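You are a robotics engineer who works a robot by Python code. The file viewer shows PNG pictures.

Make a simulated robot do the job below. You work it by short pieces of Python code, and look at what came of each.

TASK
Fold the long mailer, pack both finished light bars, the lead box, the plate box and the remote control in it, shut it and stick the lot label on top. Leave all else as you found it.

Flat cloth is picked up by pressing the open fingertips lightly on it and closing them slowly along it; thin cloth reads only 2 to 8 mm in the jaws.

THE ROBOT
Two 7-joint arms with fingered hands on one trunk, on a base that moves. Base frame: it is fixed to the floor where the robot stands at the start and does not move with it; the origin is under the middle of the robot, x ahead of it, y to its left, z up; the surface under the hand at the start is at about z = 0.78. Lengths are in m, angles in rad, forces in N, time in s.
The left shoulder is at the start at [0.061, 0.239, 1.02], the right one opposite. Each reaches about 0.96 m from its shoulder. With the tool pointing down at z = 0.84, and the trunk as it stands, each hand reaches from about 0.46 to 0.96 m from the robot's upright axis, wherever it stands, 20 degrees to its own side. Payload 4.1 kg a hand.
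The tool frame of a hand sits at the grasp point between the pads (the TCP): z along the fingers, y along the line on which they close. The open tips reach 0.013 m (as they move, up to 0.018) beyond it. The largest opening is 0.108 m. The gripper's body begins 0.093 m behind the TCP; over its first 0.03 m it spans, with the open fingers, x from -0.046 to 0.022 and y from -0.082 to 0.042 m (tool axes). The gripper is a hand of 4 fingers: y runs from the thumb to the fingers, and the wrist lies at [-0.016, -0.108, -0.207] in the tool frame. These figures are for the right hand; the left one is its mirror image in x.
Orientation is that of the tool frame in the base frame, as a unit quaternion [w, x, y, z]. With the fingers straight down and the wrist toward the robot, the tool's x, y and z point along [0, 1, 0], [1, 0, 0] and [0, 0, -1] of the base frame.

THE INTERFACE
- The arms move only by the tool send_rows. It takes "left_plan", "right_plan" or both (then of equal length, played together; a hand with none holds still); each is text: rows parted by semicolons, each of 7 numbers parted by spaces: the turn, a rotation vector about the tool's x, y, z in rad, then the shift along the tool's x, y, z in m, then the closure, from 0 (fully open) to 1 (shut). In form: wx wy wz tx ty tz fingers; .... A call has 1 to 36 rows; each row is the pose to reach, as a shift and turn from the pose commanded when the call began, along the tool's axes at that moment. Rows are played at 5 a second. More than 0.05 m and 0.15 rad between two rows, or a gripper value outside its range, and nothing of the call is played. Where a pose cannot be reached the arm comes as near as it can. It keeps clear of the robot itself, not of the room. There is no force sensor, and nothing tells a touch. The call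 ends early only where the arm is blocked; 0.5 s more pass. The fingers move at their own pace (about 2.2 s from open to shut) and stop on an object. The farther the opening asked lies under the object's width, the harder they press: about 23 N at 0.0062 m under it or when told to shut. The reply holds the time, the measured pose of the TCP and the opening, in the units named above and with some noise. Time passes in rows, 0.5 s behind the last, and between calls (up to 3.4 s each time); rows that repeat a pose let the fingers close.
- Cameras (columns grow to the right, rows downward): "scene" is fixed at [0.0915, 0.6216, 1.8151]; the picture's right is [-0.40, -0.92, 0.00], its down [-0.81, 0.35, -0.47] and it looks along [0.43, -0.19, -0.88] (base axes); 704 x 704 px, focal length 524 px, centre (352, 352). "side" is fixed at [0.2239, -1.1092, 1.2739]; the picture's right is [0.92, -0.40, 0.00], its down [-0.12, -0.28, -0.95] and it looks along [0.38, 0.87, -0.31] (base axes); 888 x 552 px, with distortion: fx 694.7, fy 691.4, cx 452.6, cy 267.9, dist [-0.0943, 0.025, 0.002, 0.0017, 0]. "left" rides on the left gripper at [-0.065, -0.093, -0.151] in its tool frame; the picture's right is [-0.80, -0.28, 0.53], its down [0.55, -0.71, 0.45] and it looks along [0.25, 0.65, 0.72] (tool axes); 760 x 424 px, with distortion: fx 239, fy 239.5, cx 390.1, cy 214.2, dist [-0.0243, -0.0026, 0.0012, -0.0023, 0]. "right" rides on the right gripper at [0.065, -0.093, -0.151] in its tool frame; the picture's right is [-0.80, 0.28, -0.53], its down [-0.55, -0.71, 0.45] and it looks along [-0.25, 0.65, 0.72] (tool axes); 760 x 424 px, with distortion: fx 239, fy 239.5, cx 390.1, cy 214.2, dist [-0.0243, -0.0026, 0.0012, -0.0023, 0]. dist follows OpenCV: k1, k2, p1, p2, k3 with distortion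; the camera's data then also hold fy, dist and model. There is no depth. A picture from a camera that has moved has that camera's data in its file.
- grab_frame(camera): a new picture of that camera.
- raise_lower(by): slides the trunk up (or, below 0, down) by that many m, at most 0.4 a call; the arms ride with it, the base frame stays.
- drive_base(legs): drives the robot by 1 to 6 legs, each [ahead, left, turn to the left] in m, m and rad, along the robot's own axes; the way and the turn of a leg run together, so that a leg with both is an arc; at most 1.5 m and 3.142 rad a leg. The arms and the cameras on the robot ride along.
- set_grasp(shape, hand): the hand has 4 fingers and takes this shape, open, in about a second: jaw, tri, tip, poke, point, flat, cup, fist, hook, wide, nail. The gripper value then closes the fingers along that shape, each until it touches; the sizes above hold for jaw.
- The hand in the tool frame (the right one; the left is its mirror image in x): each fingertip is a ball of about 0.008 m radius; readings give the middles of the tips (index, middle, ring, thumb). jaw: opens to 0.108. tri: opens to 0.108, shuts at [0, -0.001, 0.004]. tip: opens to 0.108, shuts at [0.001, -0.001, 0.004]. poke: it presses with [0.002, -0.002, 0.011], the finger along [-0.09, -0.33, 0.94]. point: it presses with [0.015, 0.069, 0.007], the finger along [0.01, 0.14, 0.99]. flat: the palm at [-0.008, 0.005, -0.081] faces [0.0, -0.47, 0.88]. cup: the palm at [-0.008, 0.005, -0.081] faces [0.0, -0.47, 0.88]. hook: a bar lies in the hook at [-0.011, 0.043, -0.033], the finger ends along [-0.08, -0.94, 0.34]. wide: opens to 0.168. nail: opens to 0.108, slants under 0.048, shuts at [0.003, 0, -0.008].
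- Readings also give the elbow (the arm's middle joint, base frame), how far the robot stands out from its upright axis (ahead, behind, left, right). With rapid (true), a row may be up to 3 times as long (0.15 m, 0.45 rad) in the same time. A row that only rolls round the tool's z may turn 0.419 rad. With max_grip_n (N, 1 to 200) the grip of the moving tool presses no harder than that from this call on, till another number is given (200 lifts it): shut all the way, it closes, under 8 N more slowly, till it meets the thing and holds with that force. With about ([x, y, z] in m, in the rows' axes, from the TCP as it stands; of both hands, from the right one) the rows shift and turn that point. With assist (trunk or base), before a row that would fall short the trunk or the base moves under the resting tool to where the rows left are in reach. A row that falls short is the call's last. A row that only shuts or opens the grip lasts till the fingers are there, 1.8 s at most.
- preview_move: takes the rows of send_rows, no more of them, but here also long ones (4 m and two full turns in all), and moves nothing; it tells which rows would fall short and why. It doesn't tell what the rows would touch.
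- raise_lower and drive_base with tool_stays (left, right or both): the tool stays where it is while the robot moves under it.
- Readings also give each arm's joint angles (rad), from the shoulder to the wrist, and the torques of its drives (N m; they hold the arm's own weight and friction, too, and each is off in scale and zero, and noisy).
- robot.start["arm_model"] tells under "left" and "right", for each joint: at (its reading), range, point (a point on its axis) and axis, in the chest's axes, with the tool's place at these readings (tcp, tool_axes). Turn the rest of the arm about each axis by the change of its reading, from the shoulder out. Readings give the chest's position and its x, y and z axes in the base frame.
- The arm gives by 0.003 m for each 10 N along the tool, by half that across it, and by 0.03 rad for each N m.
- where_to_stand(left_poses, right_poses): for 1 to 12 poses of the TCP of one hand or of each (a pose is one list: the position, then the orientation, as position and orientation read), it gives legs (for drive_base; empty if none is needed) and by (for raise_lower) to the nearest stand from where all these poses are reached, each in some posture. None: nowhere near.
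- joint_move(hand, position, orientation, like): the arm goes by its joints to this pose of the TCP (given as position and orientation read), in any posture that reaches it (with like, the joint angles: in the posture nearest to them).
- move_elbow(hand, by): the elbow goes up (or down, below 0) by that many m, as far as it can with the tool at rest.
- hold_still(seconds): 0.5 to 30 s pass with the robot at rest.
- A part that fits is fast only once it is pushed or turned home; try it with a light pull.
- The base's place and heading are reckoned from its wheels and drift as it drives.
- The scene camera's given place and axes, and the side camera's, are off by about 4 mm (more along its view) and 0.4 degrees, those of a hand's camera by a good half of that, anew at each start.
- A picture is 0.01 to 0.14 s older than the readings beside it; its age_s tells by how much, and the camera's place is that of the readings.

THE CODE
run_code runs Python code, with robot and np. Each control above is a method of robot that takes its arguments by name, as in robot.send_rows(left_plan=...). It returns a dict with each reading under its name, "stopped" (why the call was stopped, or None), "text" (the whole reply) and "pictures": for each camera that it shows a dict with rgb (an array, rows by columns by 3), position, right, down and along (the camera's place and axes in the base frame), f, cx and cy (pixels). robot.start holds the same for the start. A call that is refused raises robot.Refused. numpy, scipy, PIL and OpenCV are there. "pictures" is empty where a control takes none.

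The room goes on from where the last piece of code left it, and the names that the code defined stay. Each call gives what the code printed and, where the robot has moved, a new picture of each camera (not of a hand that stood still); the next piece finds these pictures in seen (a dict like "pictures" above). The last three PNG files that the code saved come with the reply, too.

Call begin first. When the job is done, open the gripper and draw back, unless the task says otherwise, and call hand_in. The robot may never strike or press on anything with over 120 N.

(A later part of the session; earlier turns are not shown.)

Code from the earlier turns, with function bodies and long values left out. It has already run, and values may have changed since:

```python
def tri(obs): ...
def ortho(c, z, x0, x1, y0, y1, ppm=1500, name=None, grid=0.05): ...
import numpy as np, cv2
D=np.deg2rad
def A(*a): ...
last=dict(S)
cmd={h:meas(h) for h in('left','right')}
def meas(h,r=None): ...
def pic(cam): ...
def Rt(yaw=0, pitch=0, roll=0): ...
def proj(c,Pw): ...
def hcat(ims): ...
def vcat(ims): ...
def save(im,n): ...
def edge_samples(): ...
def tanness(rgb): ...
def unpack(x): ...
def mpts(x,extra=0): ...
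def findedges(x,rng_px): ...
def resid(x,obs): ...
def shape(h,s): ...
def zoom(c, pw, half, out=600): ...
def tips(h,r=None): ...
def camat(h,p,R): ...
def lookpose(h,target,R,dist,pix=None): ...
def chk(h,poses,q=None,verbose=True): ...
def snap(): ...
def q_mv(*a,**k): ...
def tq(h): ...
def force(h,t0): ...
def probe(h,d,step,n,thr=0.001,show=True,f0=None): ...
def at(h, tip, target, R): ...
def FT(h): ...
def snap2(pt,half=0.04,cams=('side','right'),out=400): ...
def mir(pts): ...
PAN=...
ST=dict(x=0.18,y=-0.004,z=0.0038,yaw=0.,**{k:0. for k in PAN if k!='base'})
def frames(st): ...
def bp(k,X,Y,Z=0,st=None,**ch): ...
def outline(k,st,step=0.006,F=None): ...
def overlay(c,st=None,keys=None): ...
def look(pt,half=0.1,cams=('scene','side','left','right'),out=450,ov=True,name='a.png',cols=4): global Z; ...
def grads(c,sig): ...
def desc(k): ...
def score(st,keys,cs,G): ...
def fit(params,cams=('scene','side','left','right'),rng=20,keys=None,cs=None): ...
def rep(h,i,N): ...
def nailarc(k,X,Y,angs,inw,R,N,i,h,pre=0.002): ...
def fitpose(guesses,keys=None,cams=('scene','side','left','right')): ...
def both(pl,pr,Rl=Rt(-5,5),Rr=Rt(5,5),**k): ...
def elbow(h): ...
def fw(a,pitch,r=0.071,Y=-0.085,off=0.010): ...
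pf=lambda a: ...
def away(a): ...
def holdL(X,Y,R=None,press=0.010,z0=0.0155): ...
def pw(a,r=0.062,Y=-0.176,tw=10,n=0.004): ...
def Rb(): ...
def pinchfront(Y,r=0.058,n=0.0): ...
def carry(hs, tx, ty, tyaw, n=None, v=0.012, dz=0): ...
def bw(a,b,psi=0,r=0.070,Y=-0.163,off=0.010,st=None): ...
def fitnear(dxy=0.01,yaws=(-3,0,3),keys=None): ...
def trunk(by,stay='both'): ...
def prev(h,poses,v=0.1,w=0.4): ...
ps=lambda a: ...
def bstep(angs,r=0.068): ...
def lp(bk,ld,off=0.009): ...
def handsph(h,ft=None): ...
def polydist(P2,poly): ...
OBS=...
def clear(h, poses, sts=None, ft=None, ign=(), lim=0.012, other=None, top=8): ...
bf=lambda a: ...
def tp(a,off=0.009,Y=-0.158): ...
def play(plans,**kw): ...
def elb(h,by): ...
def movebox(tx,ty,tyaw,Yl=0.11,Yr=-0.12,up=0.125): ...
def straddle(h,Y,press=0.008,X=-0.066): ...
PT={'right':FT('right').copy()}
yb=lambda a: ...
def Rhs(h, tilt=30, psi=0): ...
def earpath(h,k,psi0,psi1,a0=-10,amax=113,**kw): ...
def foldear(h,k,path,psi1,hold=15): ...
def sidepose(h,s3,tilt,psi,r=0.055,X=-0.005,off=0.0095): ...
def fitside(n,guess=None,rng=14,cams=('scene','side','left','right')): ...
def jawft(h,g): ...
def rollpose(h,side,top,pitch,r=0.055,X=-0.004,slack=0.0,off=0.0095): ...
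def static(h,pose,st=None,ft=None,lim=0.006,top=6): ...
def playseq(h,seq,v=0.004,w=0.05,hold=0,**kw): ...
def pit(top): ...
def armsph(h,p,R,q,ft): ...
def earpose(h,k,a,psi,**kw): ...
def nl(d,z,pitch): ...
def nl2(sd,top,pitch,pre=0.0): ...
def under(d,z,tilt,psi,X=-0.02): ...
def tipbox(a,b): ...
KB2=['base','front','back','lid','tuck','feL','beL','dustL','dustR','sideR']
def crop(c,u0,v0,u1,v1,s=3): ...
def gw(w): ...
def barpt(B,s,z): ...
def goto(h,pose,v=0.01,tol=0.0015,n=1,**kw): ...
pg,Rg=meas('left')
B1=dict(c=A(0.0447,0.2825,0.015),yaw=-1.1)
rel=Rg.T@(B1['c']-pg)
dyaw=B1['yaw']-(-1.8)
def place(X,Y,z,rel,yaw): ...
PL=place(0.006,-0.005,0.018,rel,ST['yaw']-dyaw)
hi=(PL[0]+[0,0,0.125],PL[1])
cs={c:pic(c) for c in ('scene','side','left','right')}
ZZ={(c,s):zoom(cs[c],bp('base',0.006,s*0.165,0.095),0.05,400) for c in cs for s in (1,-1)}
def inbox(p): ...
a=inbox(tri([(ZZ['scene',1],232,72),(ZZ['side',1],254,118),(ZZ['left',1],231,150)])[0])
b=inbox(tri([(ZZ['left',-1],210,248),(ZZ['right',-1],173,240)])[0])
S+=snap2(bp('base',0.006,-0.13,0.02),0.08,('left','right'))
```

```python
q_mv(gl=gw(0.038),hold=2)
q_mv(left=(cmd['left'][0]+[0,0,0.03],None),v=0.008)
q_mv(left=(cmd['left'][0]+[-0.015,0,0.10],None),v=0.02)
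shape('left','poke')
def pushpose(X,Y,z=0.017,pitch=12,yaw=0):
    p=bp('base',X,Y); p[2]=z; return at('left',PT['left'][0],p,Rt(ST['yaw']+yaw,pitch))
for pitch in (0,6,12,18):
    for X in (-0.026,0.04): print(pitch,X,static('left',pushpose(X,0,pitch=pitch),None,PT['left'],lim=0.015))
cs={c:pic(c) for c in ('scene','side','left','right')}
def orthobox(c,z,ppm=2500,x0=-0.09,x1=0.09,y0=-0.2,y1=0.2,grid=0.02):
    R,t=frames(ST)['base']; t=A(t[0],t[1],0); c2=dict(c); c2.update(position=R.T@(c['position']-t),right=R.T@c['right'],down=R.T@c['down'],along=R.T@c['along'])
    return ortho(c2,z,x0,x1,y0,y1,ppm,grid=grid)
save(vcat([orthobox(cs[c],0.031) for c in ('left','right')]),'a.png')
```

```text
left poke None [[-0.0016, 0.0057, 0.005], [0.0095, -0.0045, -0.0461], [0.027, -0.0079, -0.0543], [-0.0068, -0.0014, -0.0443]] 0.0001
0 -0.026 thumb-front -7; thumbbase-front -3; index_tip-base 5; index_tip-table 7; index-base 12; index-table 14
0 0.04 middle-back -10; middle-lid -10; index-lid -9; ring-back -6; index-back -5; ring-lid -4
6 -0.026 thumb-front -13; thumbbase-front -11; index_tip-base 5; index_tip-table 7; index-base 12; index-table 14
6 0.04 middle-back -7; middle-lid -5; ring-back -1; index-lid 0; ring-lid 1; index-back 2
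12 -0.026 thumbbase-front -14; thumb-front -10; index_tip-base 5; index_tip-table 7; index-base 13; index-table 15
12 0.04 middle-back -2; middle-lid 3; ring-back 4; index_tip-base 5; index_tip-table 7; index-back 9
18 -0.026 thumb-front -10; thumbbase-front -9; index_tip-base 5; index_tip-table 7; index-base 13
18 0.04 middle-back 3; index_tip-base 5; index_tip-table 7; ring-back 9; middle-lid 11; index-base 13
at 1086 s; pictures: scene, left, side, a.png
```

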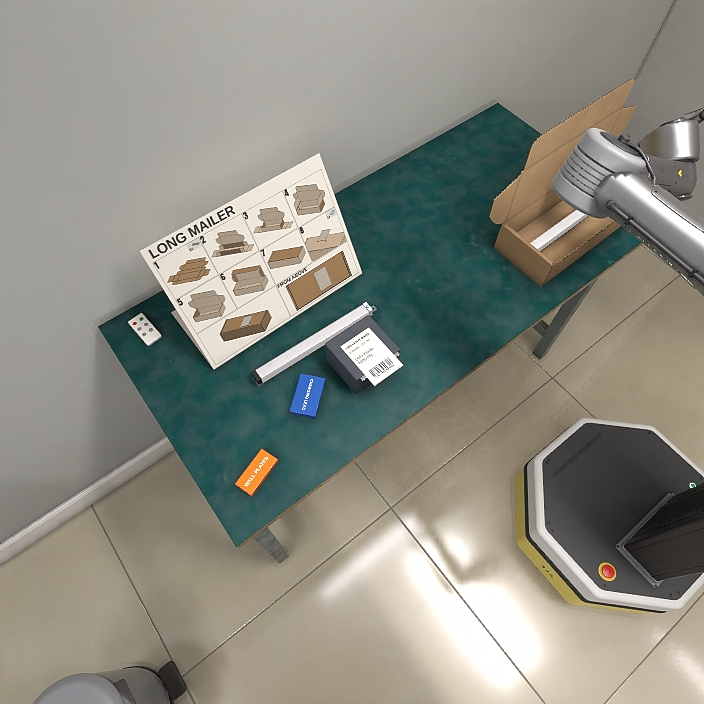

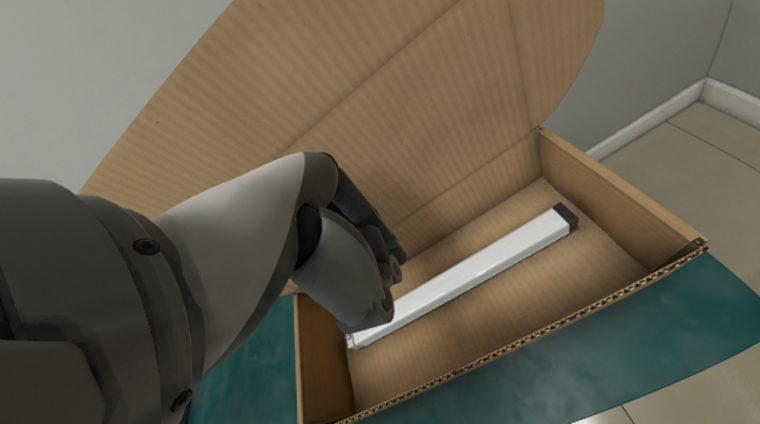

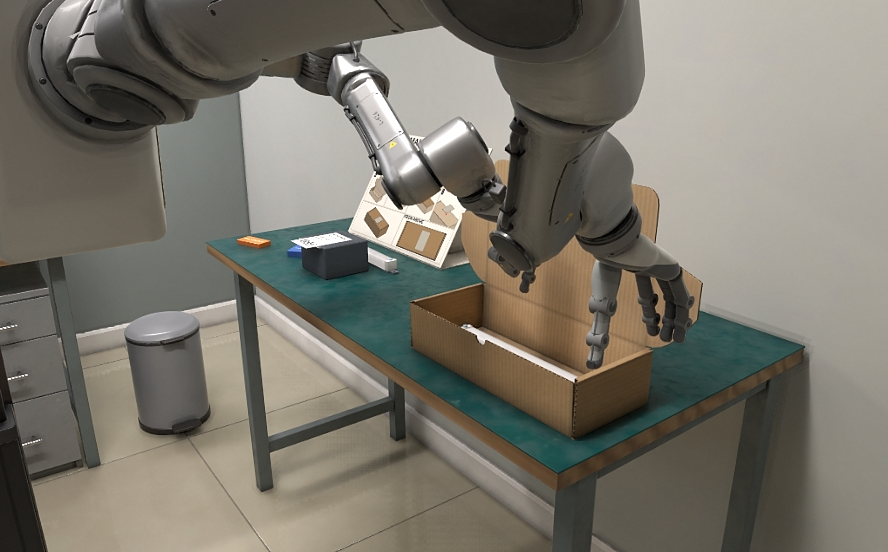

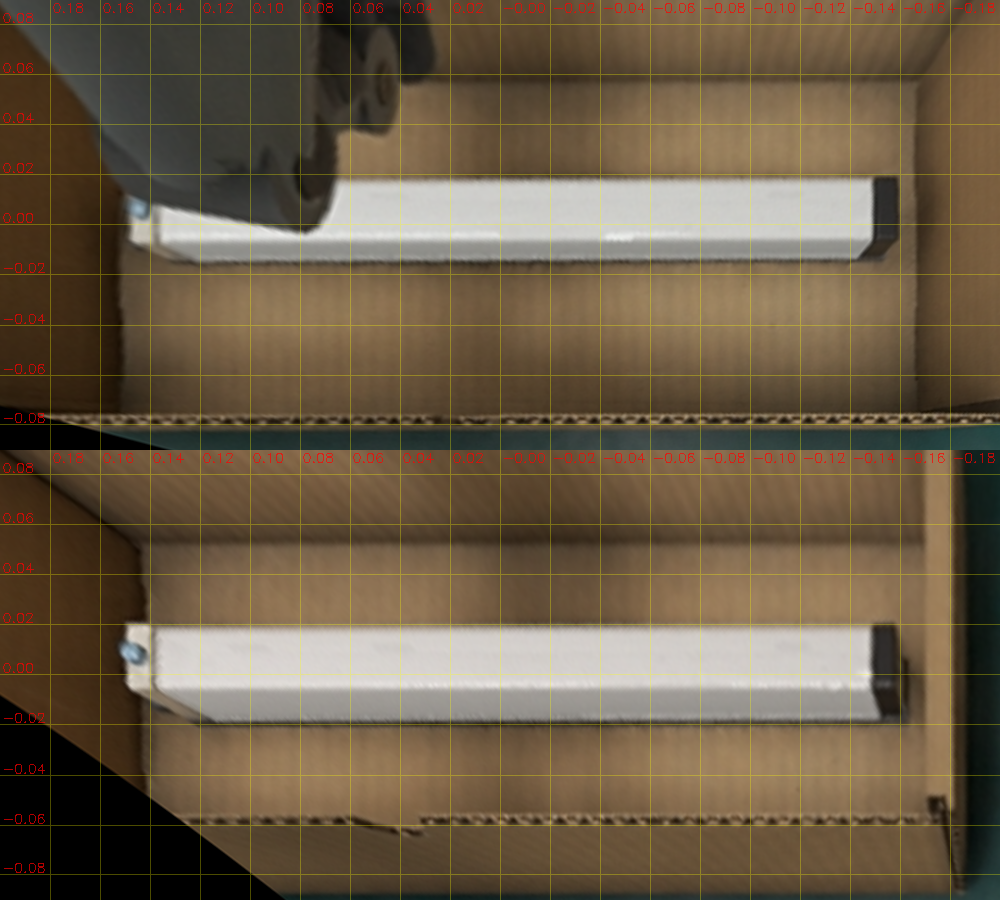

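```python
def mind(h,pose,ft,st=None,ign=('base',),extra=None):
    F=frames({**ST,**(st or {})}); n,c,r=armsph(h,*pose,None,ft); best=(9,None)
    for k in PAN:
        if k in ign: continue
        l=(c-F[k][1])@F[k][0]; d=np.hypot(polydist(l[:,:2],PAN[k][3]),l[:,2]+0.001)-r-0.001
        j=np.argmin(d)
        if d[j]<best[0]: best=(d[j],n[j]+'-'+k)
    return best
def pushpose(X,Y,z=0.018,pitch=12,yaw=0,roll=0):
    p=bp('base',X,Y); p[2]=z; return at('left',PT['left'][0],p,Rt(ST['yaw']+yaw,pitch,roll))
for X in (-0.020,0.01,0.04):
    res=[]
    for yaw in (-60,-45,-30,-15,0,15,30):
        for pitch in (-15,-5,5,15,25):
            for roll in (-15,0,15):
                d,w_=mind('left',pushpose(X,0,0.018,pitch,yaw,roll),PT['left']); res.append((round(d*1000),yaw,pitch,roll,w_))
    res.sort(reverse=True); print(X,res[:6]); print('   ',[r for r in res if r[1]==0][:3]); print('   ',[r for r in res if r[1]==-30][:3])
```

```text
-0.02 [(26, -60, -15, 0, 'ring-lid'), (25, -60, 15, -15, 'wrist-rimL'), (22, 30, -15, 15, 'index-back'), (22, -45, -15, 0, 'ring-lid'), (22, -60, 5, -15, 'ring-lid'), (22, -60, -5, 0, 'thumb-front')]
    [(15, 0, -15, 0, 'thumb-front'), (15, 0, -15, -15, 'thumb-front'), (14, 0, -15, 15, 'thumb-front')]
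    [(18, -30, -15, 0, 'thumb-front'), (15, -30, -5, -15, 'thumb-front'), (13, -30, -15, -15, 'ring-back')]
0.01 [(27, 30, 5, 0, 'index-lid'), (25, 30, -5, -15, 'index-lid'), (24, 15, 5, 0, 'thumbbase-front'), (22, 30, 15, 15, 'cam-rimR'), (22, 0, 5, 0, 'thumbbase-front'), (21, 15, 5, 15, 'index-lid')]
    [(22, 0, 5, 0, 'thumbbase-front'), (21, 0, 5, 15, 'thumbbase-front'), (21, 0, 5, -15, 'thumbbase-front')]
    [(17, -30, 5, 15, 'thumbbase-front'), (15, -30, 15, 0, 'thumbbase-front'), (13, -30, 5, 0, 'ring-back')]
0.04 [(15, 30, 15, -15, 'middle-back'), (10, 30, 15, 0, 'index-back'), (8, 30, 5, -15, 'index-back'), (7, 15, 15, -15, 'middle-back'), (6, 15, 25, 0, 'flange-front'), (6, 0, 25, 0, 'flange-front')]
    [(6, 0, 25, 0, 'flange-front'), (4, 0, 25, 15, 'cam-front'), (1, 0, 15, 15, 'middle-back')]
    [(4, -30, 25, 15, 'flange-front'), (-2, -30, 15, 15, 'ring-back'), (-3, -30, 25, 0, 'ring-back')]
at 1086 s; pictures: none, as the robot has not moved
```

```python
OBS.pop('bar1',None)
PP=[pushpose(-0.025,0.0,0.11,-10),pushpose(-0.025,0.0,0.019,-12),pushpose(-0.005,0,0.019,-2),pushpose(0.012,0,0.019,7),pushpose(0.034,0,0.019,19)]
clear('left',PP,ft=PT['left'],lim=0.02,ign=('base','table'))
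q_mv(left=PP[0],v=0.015); q_mv(left=PP[1],v=0.008,hold=1); print(FT('left')[0])
q_mv(left=PP[2:4],v=0.003,w=0.04,hold=1); print(FT('left')[0])
cs={c:pic(c) for c in ('left','right')}
save(vcat([orthobox(cs[c],0.031) for c in ('left','right')]),'a.png')
```

```text
left margin 0.49 | thumb-front 7@1; middle-back 10@4; middle-lid 16@4; ring-back 16@4; thumbbase-front 17@1; flange-front 19@4
[-0.0021  0.0005  0.0034]
[-0.0019  0.0013  0.0042]
at 1094 s; pictures: scene, left, side, a.png
```

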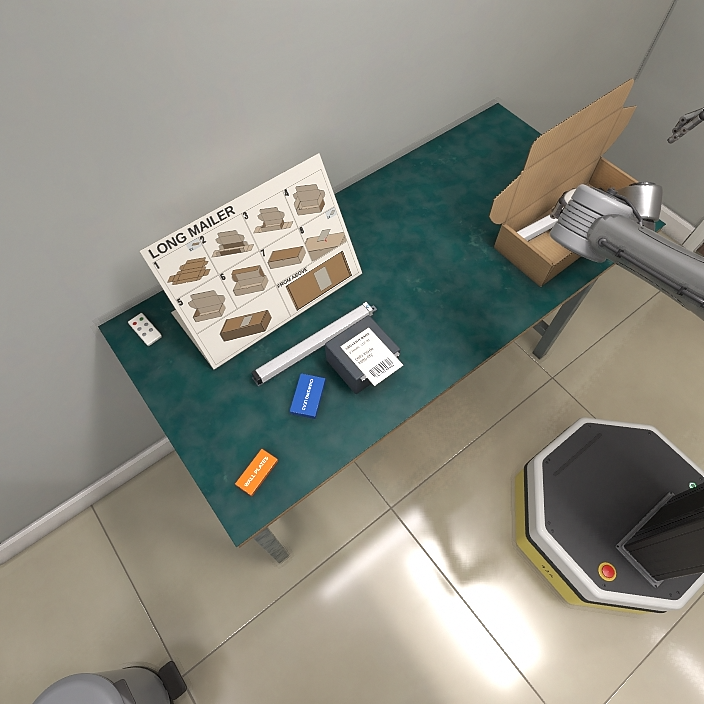

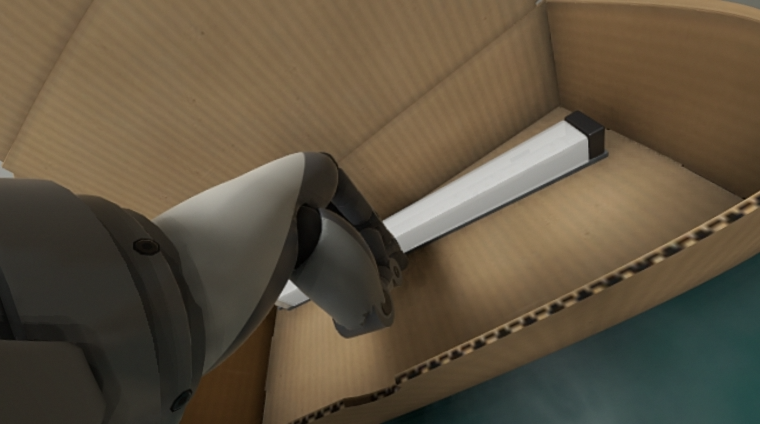

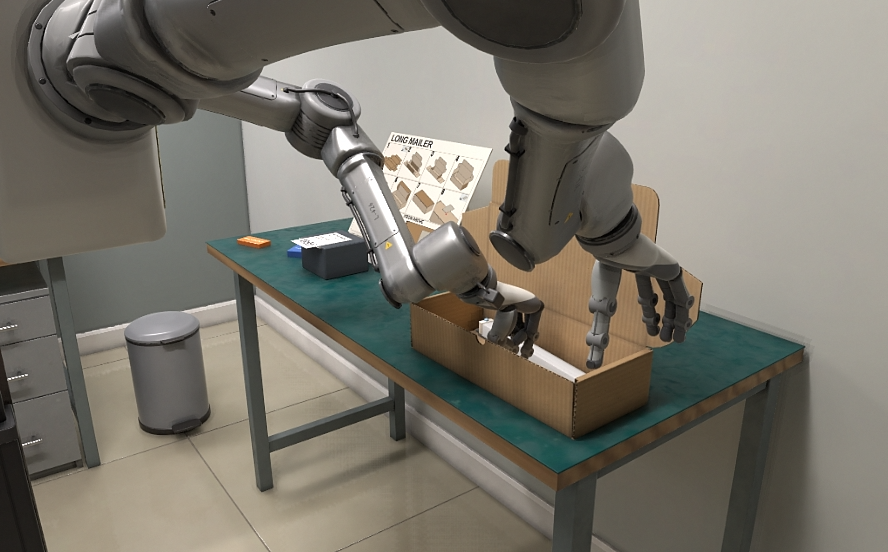

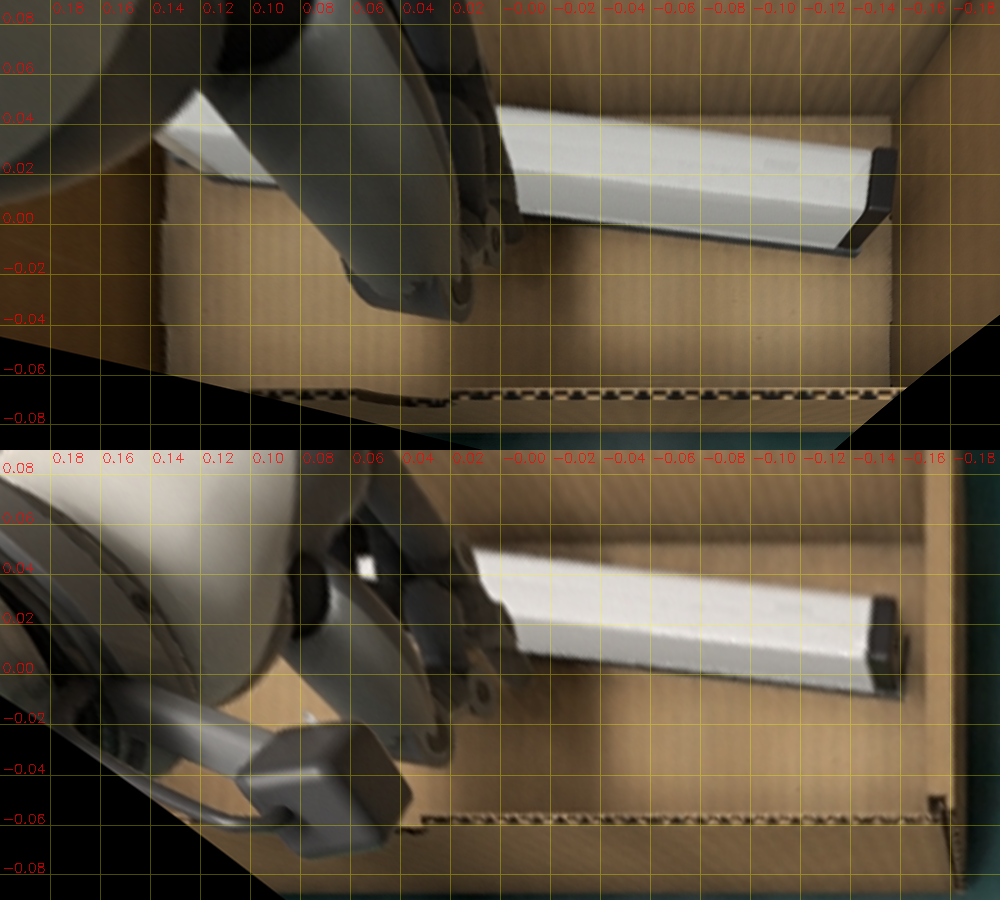

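```python
PP=[pushpose(0.003,-0.05,0.019,3),pushpose(0.02,-0.05,0.019,11),pushpose(0.0355,-0.045,0.019,19)]
clear('left',PP,ft=PT['left'],lim=0.02,ign=('base','table'))
q_mv(left=PP[0],v=0.01)
q_mv(left=PP[1:],v=0.003,w=0.04,hold=1); print(FT('left')[0], inbox(tips('left')[0]))
cs={c:pic(c) for c in ('left','right')}
save(vcat([orthobox(cs[c],0.031) for c in ('left','right')]),'a.png')
```

```text
left margin 0.37 | middle-back 9@2; ring-back 14@2; middle-lid 14@2; thumbbase-front 18@0; flange-front 19@2; index-back 19@2; thumb-front 19@0
[-0.0035 -0.0018  0.0036] [ 0.0322 -0.0445  0.0151]
at 1098 s; pictures: scene, left, side, a.png
```

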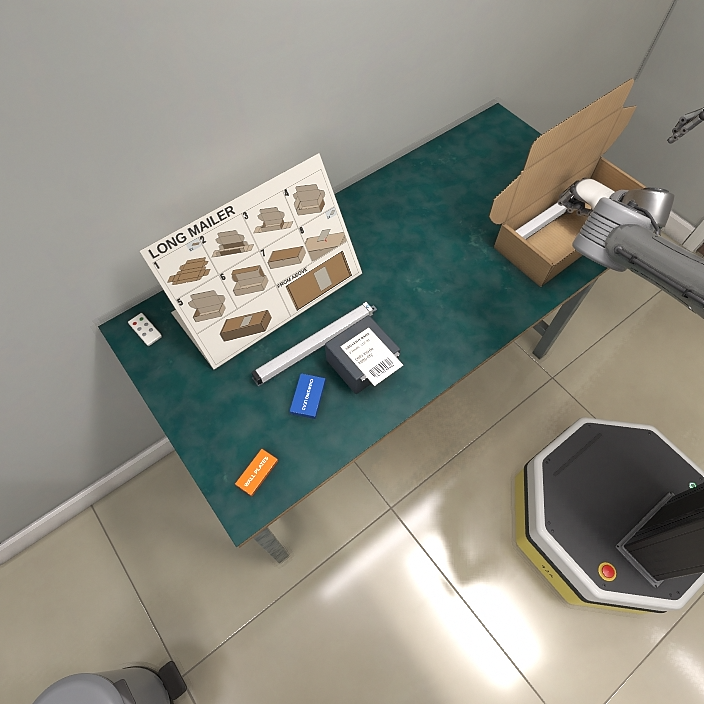

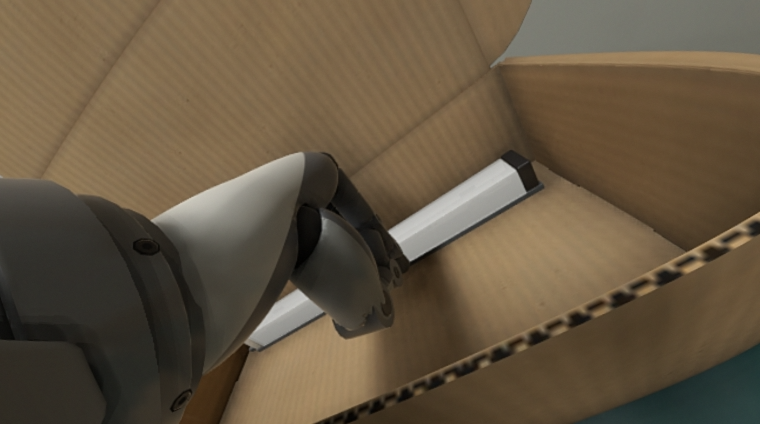

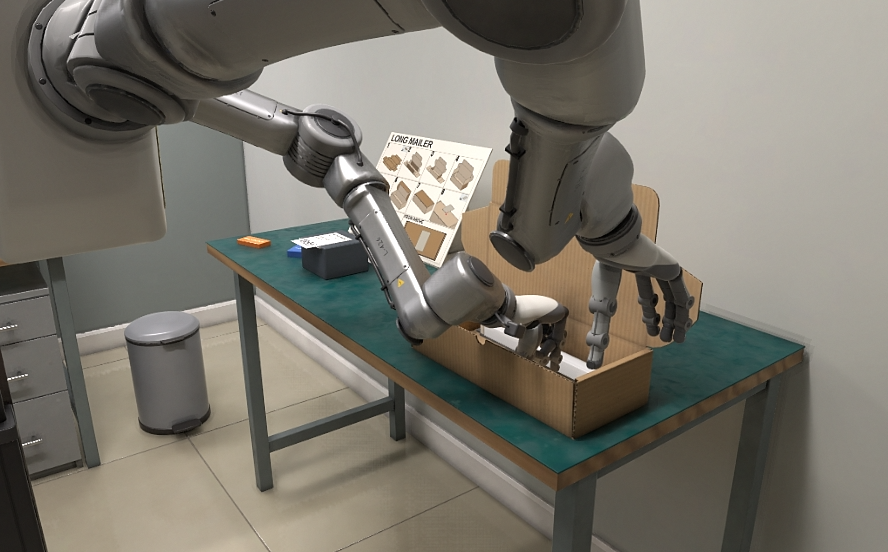

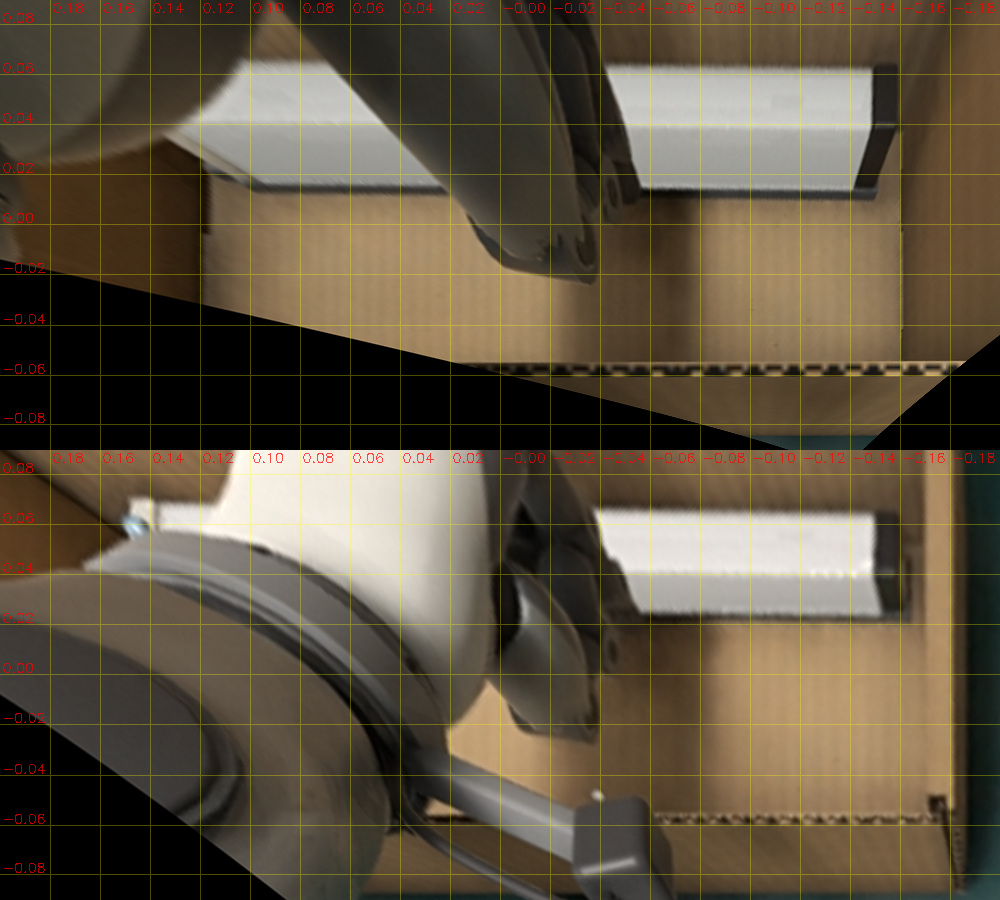

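```python
p_=pushpose(0.042,-0.02,0.02,21)
print(static('left',p_,None,PT['left'],lim=0.02))
q_mv(left=[pushpose(0.03,-0.02,0.02,19),p_],v=0.003,w=0.04,hold=1); print(FT('left')[0], inbox(tips('left')[0]))
q_mv(left=[pushpose(0.015,-0.02,0.025,9),pushpose(0.0,-0.02,0.14,5)],v=0.015)
cs={c:pic(c) for c in ('left','right')}
save(vcat([orthobox(cs[c],0.031) for c in ('left','right')]),'a.png')
shape('left','jaw')
B2=dict(c=A(0.2623,0.5525,0.015),yaw=-1.8)
for s in (0,0.01,0.02):
  for pitch in (0,-5):
    print(s,pitch,static('left',(barpt(B2,s,0.018),Rt(B2['yaw'],pitch)),None,jawft('left',gw(0.042)),lim=0.03,top=20).replace('_tip','T'))
```

```text
middle-back 4; index_tip-base 8; ring-back 9; middle-lid 10; index_tip-table 10; index-back 14
[-0.0029 -0.001   0.0036] [ 0.0405 -0.0197  0.016 ]
left jaw None [[-0.008, 0.0575, 0.005], [0.0102, 0.0576, 0.0036], [0.0286, 0.0515, 0.0025], [0.0071, -0.0563, 0.0028]] 0.1024
0 0 thumb-disp -13; thumbbase-disp -2; indexT-bar2 2; thumbT-bar2 3; middleT-bar2 3; thumbT-disp 3; indexT-table 4; middleT-table 4; ringT-bar2 4; thumbT-table 5; middle-bar2 6; index-bar2 6; ring-bar2 8; ringT-table 8; index-table 11; middle-table 12; ring-table 16; thumb-bar2 16; thumb-table 21
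0 -5 thumb-disp -13; middleT-table 1; indexT-table 1; indexT-bar2 2; thumbbase-disp 2; middleT-bar2 3; thumbT-bar2 3; thumbT-disp 3; ringT-bar2 4; ringT-table 5; index-bar2 7; middle-bar2 7; thumbT-table 8; index-table 8; ring-bar2 9; middle-table 9; ring-table 13; thumb-bar2 15; thumb-table 25
0.01 0 thumb-disp -6; thumbbase-disp -1; thumbT-bar2 2; indexT-bar2 2; middleT-bar2 3; indexT-table 4; middleT-table 4; ringT-bar2 4; thumbT-table 5; middle-bar2 7; index-bar2 7; thumbT-disp 8; ringT-table 8; ring-bar2 8; index-table 11; middle-table 12; ring-table 16; thumb-bar2 16; thumb-table 21
0.01 -5 thumb-disp -6; middleT-table 1; indexT-table 1; indexT-bar2 2; thumbbase-disp 2; thumbT-bar2 2; middleT-bar2 3; ringT-bar2 4; ringT-table 5; index-bar2 7; middle-bar2 7; thumbT-disp 8; thumbT-table 8; index-table 8; ring-bar2 9; middle-table 9; ring-table 13; thumb-bar2 15; thumb-table 25
0.02 0 thumbT-bar2 2; indexT-bar2 3; thumbbase-disp 3; middleT-bar2 4; indexT-table 4; middleT-table 4; thumb-disp 4; ringT-bar2 5; thumbT-table 5; middle-bar2 7; index-bar2 7; ringT-table 8; ring-bar2 9; index-table 11; middle-table 12; thumb-bar2 15; ring-table 16; thumbT-disp 16; thumb-table 21
0.02 -5 middleT-table 1; indexT-table 1; thumbT-bar2 2; indexT-bar2 2; middleT-bar2 3; thumb-disp 4; ringT-bar2 5; ringT-table 5; thumbbase-disp 6; index-bar2 7; middle-bar2 7; thumbT-table 8; index-table 8; middle-table 9; ring-bar2 9; ring-table 13; thumb-bar2 15; thumbT-disp 16; thumb-table 25
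at 1104 s; pictures: scene, left, side, a.png
```

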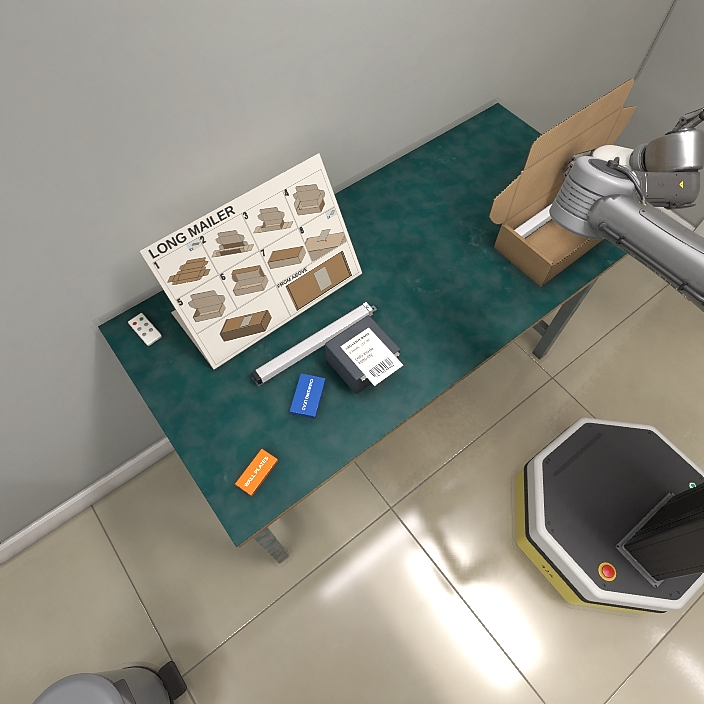

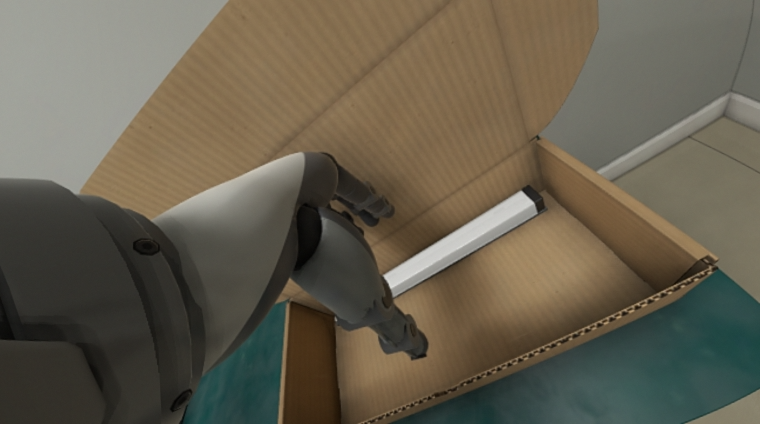

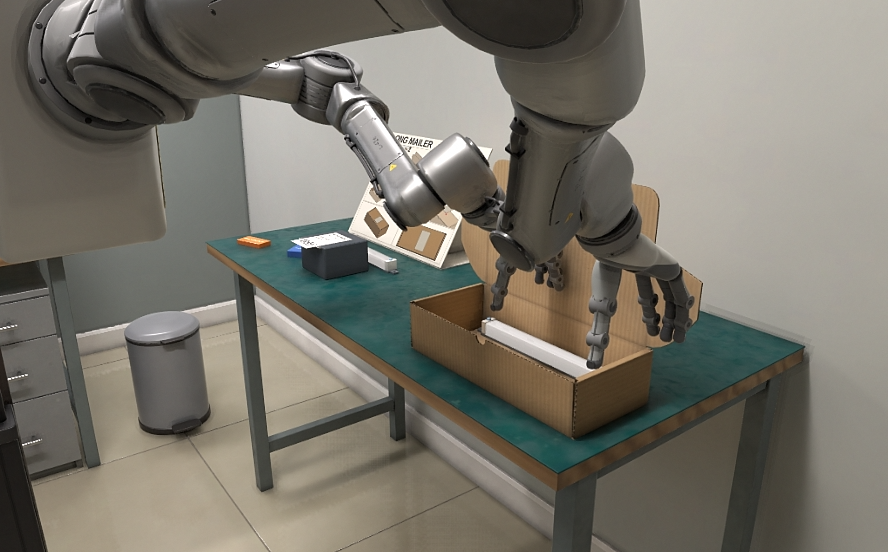

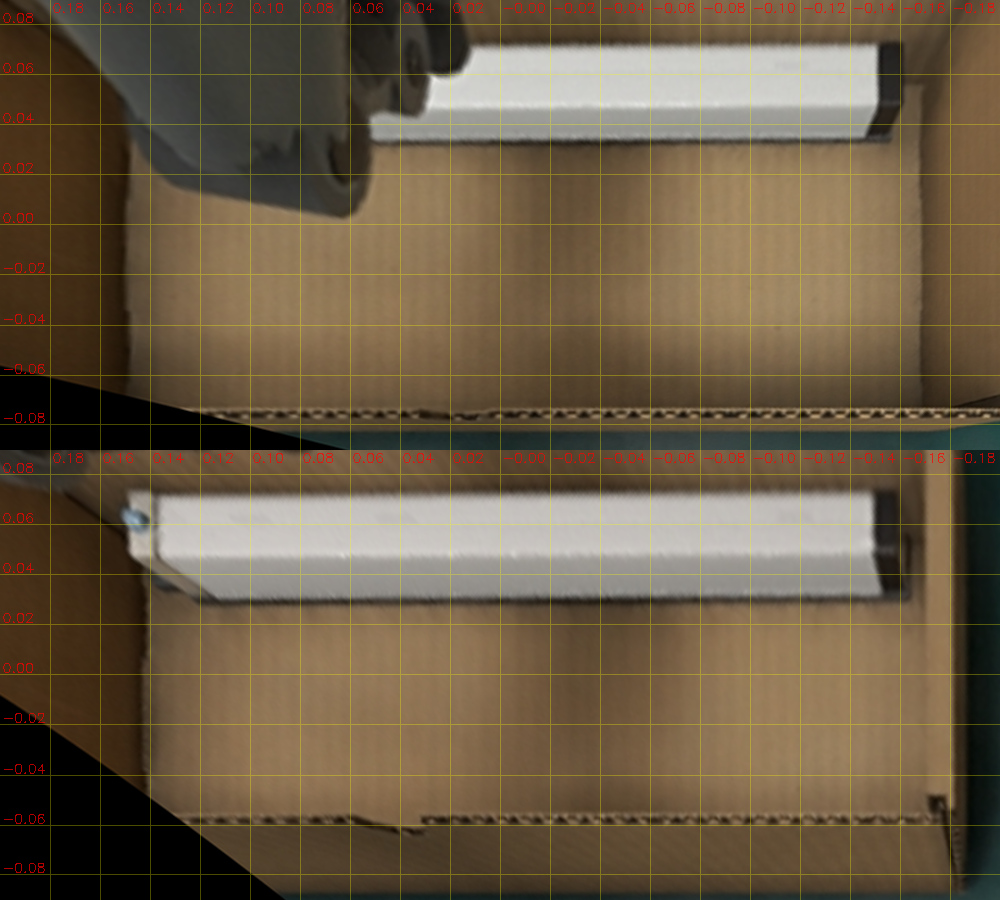

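```python
g0=gw(0.042); G2=(barpt(B2,0.030,0.0185),Rt(B2['yaw'],0))
up=(G2[0]+[0,0,0.12],G2[1])
w=[(A(0.08,-0.1,0.17),Rt(0,0)),(A(0.12,0.3,0.17),Rt(0,0)),up]
clear('left',w+[G2],ft=jawft('left',g0),lim=0.025,ign=('table','bar2'))
q_mv(left=(cmd['left'][0]+[-0.03,0,0.01],None),gl=g0,hold=1)
q_mv(left=w)
goto('left',(G2[0]+[0,0,0.028],G2[1]),v=0.012)
print(np.round(tips('left'),4))
look(G2[0]+[0,0,0.02],0.08,cams=('scene','side','left'),ov=False)
```

```text
left margin 0.26 | thumbbase-disp 11@3; thumb-disp 14@3; thumb_tip-disp 25@3
left err mm [ 0.1 -0.1 -0.3] ang 0.008
[[0.2926 0.5738 0.0415]
 [0.2927 0.5905 0.0432]
 [0.2943 0.6091 0.0455]
 [0.233  0.5854 0.0438]]
at 1114 s; pictures: scene, left, side, a.png
```

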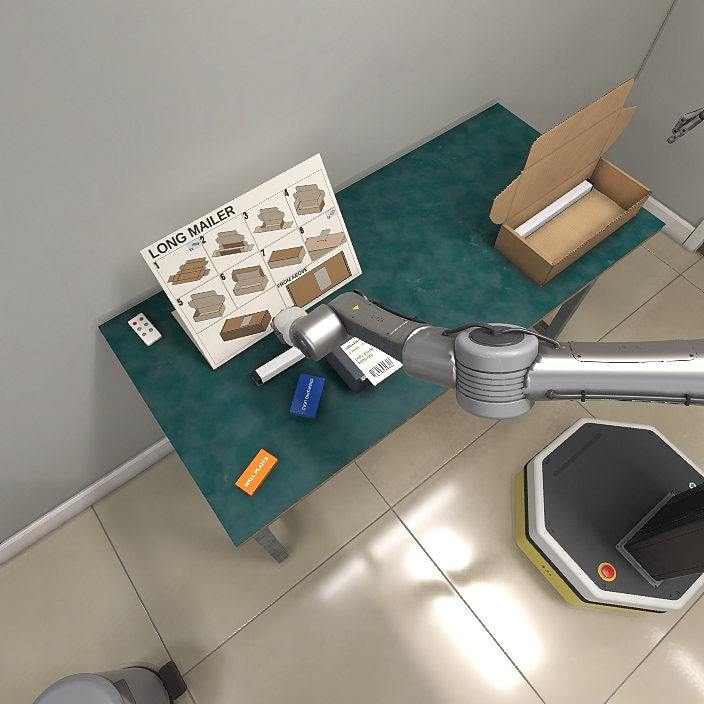

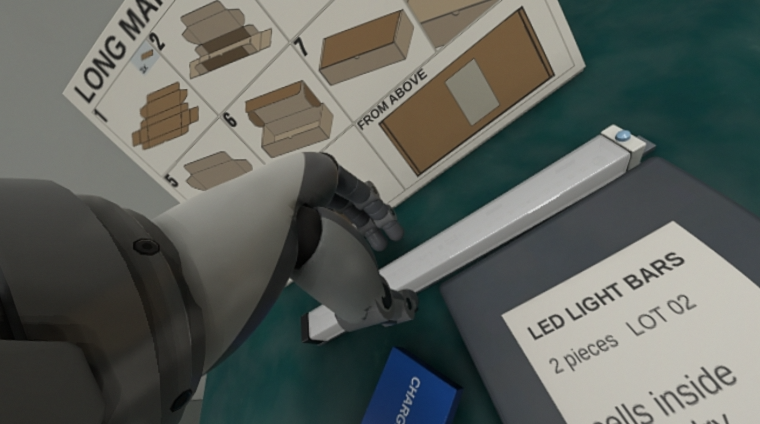

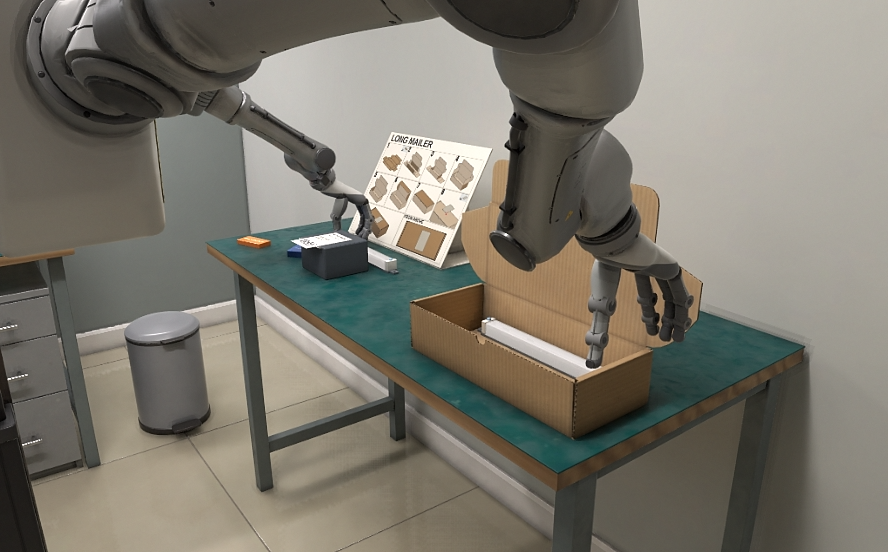

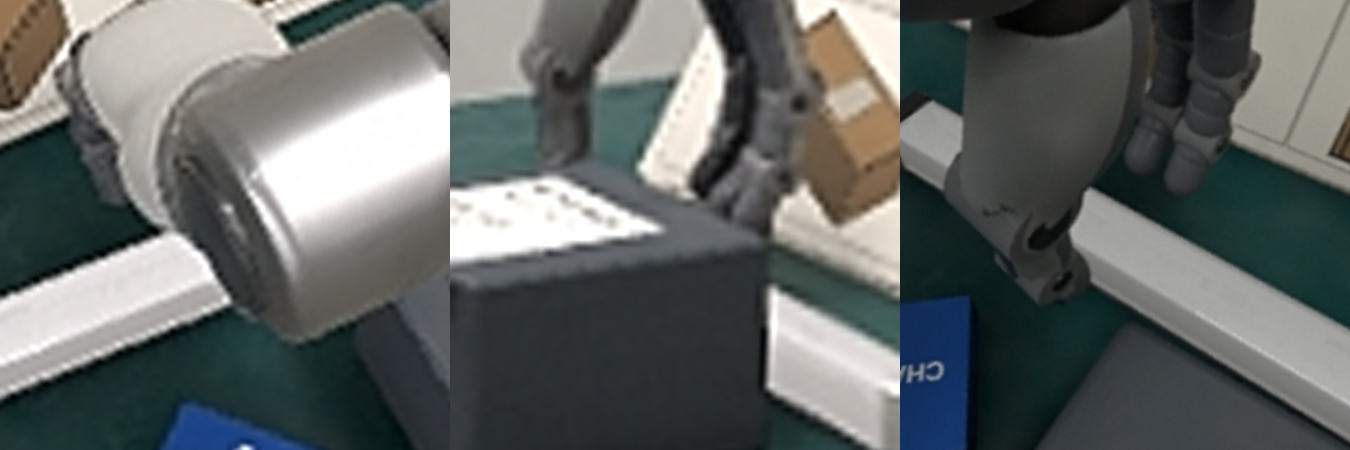

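```python
goto('left',G2,v=0.008)
q_mv(gl=1.0,hold=3,max_grip_n=15); print(last['left_finger_gap'],np.round(tips('left'),4))
p0=cmd['left'][0].copy(); ax=A(np.sin(D(1.8)),np.cos(D(1.8)),0)
q_mv(left=(p0+[0,0,0.012],None),v=0.004)
q_mv(left=(p0+ax*0.034+[0,0,0.012],None),v=0.008)
q_mv(left=(p0+ax*0.034+[0,0,-0.001],None),v=0.003,hold=1)
q_mv(gl=g0,hold=1)
q_mv(left=(p0,None),v=0.008,hold=1)
cl=pic('left')
save(vcat([ortho(c,0.028,0.22,0.31,0.39,0.77,3500,grid=0.01) for c in (cl,pic('scene'))]),'a.png')
print(np.round(tips('left'),4),meas('left')[0])
```

```text
left err mm [ 0.9 -1.8  0.7] ang 0.008
0.0204 [[0.2806 0.5723 0.0147]
 [0.2814 0.5902 0.0149]
 [0.2824 0.6079 0.0182]
 [0.2438 0.5828 0.0153]]
[[0.2943 0.5694 0.016 ]
 [0.2949 0.5878 0.0172]
 [0.2952 0.6058 0.0215]
 [0.2356 0.5835 0.018 ]] [0.2653 0.5791 0.0214]
at 1127 s; pictures: scene, left, side, a.png
```

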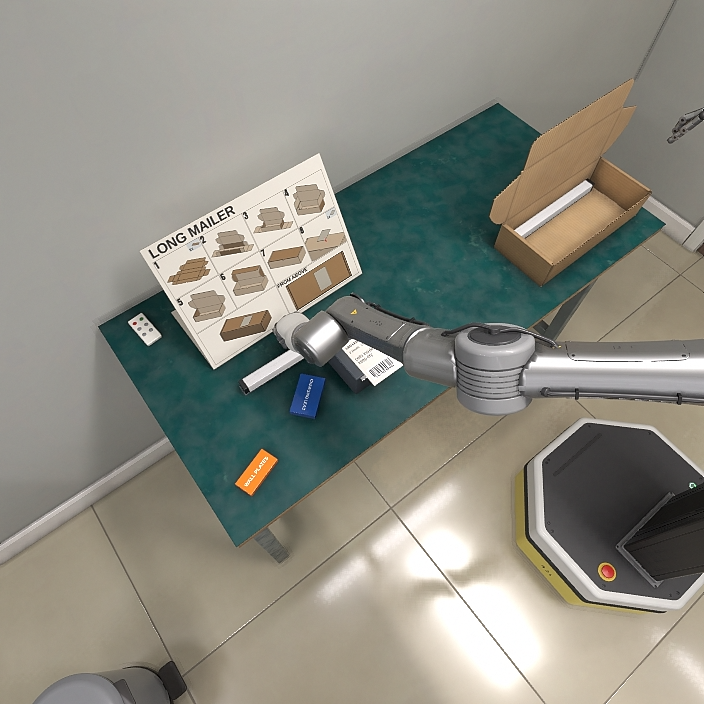

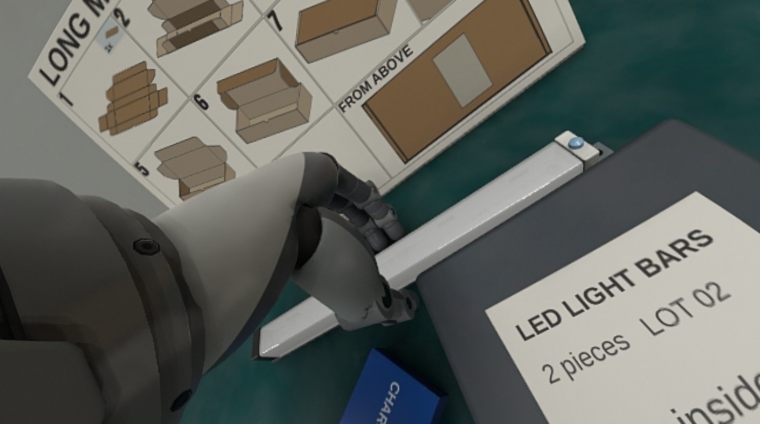

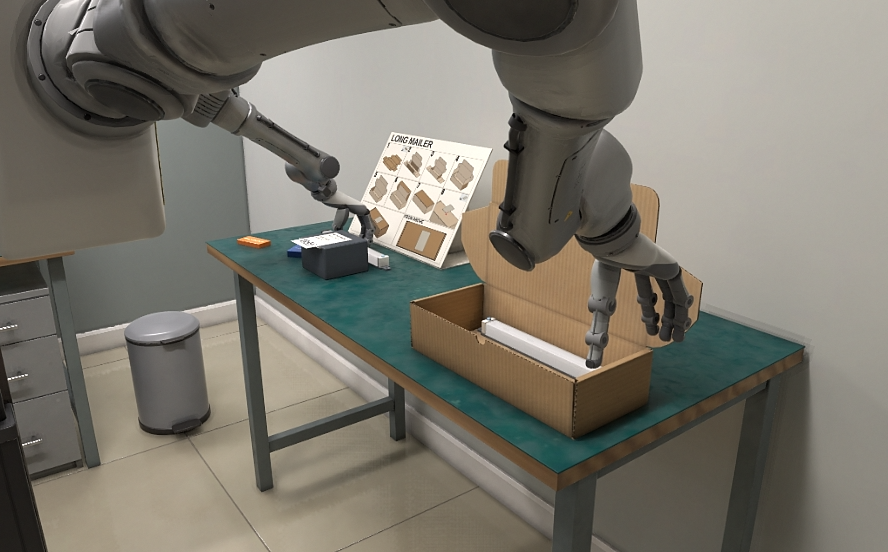

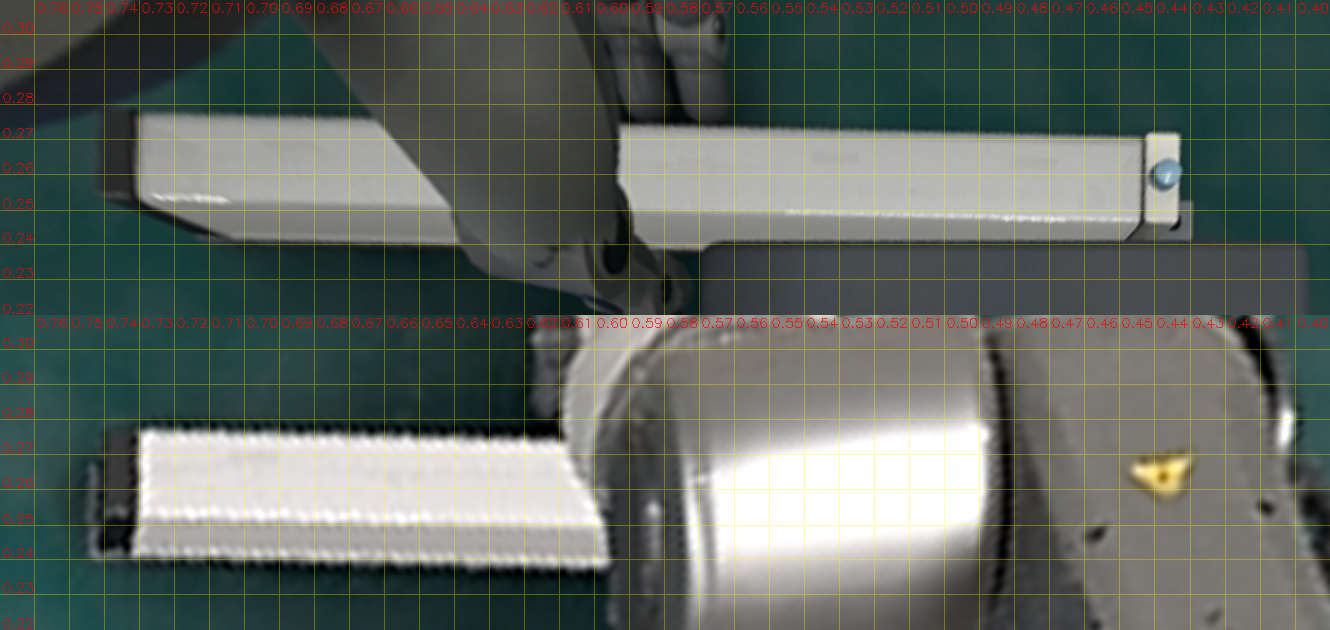

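```python
goto('left',(A(0.2625,0.585,0.0185),Rt(-1.8,0)),v=0.005)
q_mv(gl=1.0,hold=3,max_grip_n=15)
pg,Rg=meas('left'); print(last['left_finger_gap'],np.round(tips('left'),4))
B2=dict(c=A(0.2625,0.587,0.015),yaw=-1.2); rel=Rg.T@(B2['c']-pg); dyaw=0.6; print('rel',rel)
q_mv(left=(cmd['left'][0]+[0,0,0.03],None),v=0.006)
q_mv(left=(cmd['left'][0]+[0,0,0.10],None),v=0.02,hold=1)
fitnear(0.002,(-0.5,0,0.5),KB2+['sideL'])
PL=place(-0.002,0.005,0.018,rel,ST['yaw']-dyaw)
hi=(PL[0]+[0,0,0.125],PL[1])
w=[(A(0.2,0.45,0.15),PL[1]),(A(0.11,0.2,0.15),PL[1]),hi]
clear('left',w+[PL],ft=jawft('left',0.79),lim=0.02,ign=('base','table','bar2'))
q_mv(left=w,v=0.025)
goto('left',(PL[0]+[0,0,0.088],PL[1]),v=0.01)
cs={c:pic(c) for c in ('scene','side','left','right')}
ZZ={(c,s):zoom(cs[c],bp('base',0.0,s*0.165,0.095),0.05,400) for c in cs for s in (1,-1)}
save(vcat([hcat([ZZ[c,s]['rgb'] for c in cs]) for s in (1,-1)]),'a.png')
```

```text
left err mm [-0.2 -0.5 -1. ] ang 0.006
0.0211 [[0.2783 0.5752 0.012 ]
 [0.2799 0.5924 0.0141]
 [0.2806 0.6104 0.0177]
 [0.2418 0.5857 0.0142]]
rel [0.0028 0.0007 0.0026]
{'x': 0.1396, 'y': -0.154, 'yaw': 0.5}
left margin 0.31 | clear
left err mm [-0.8  0.2 -1.7] ang 0.005
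at 1144 s; pictures: scene, left, side, a.png
```

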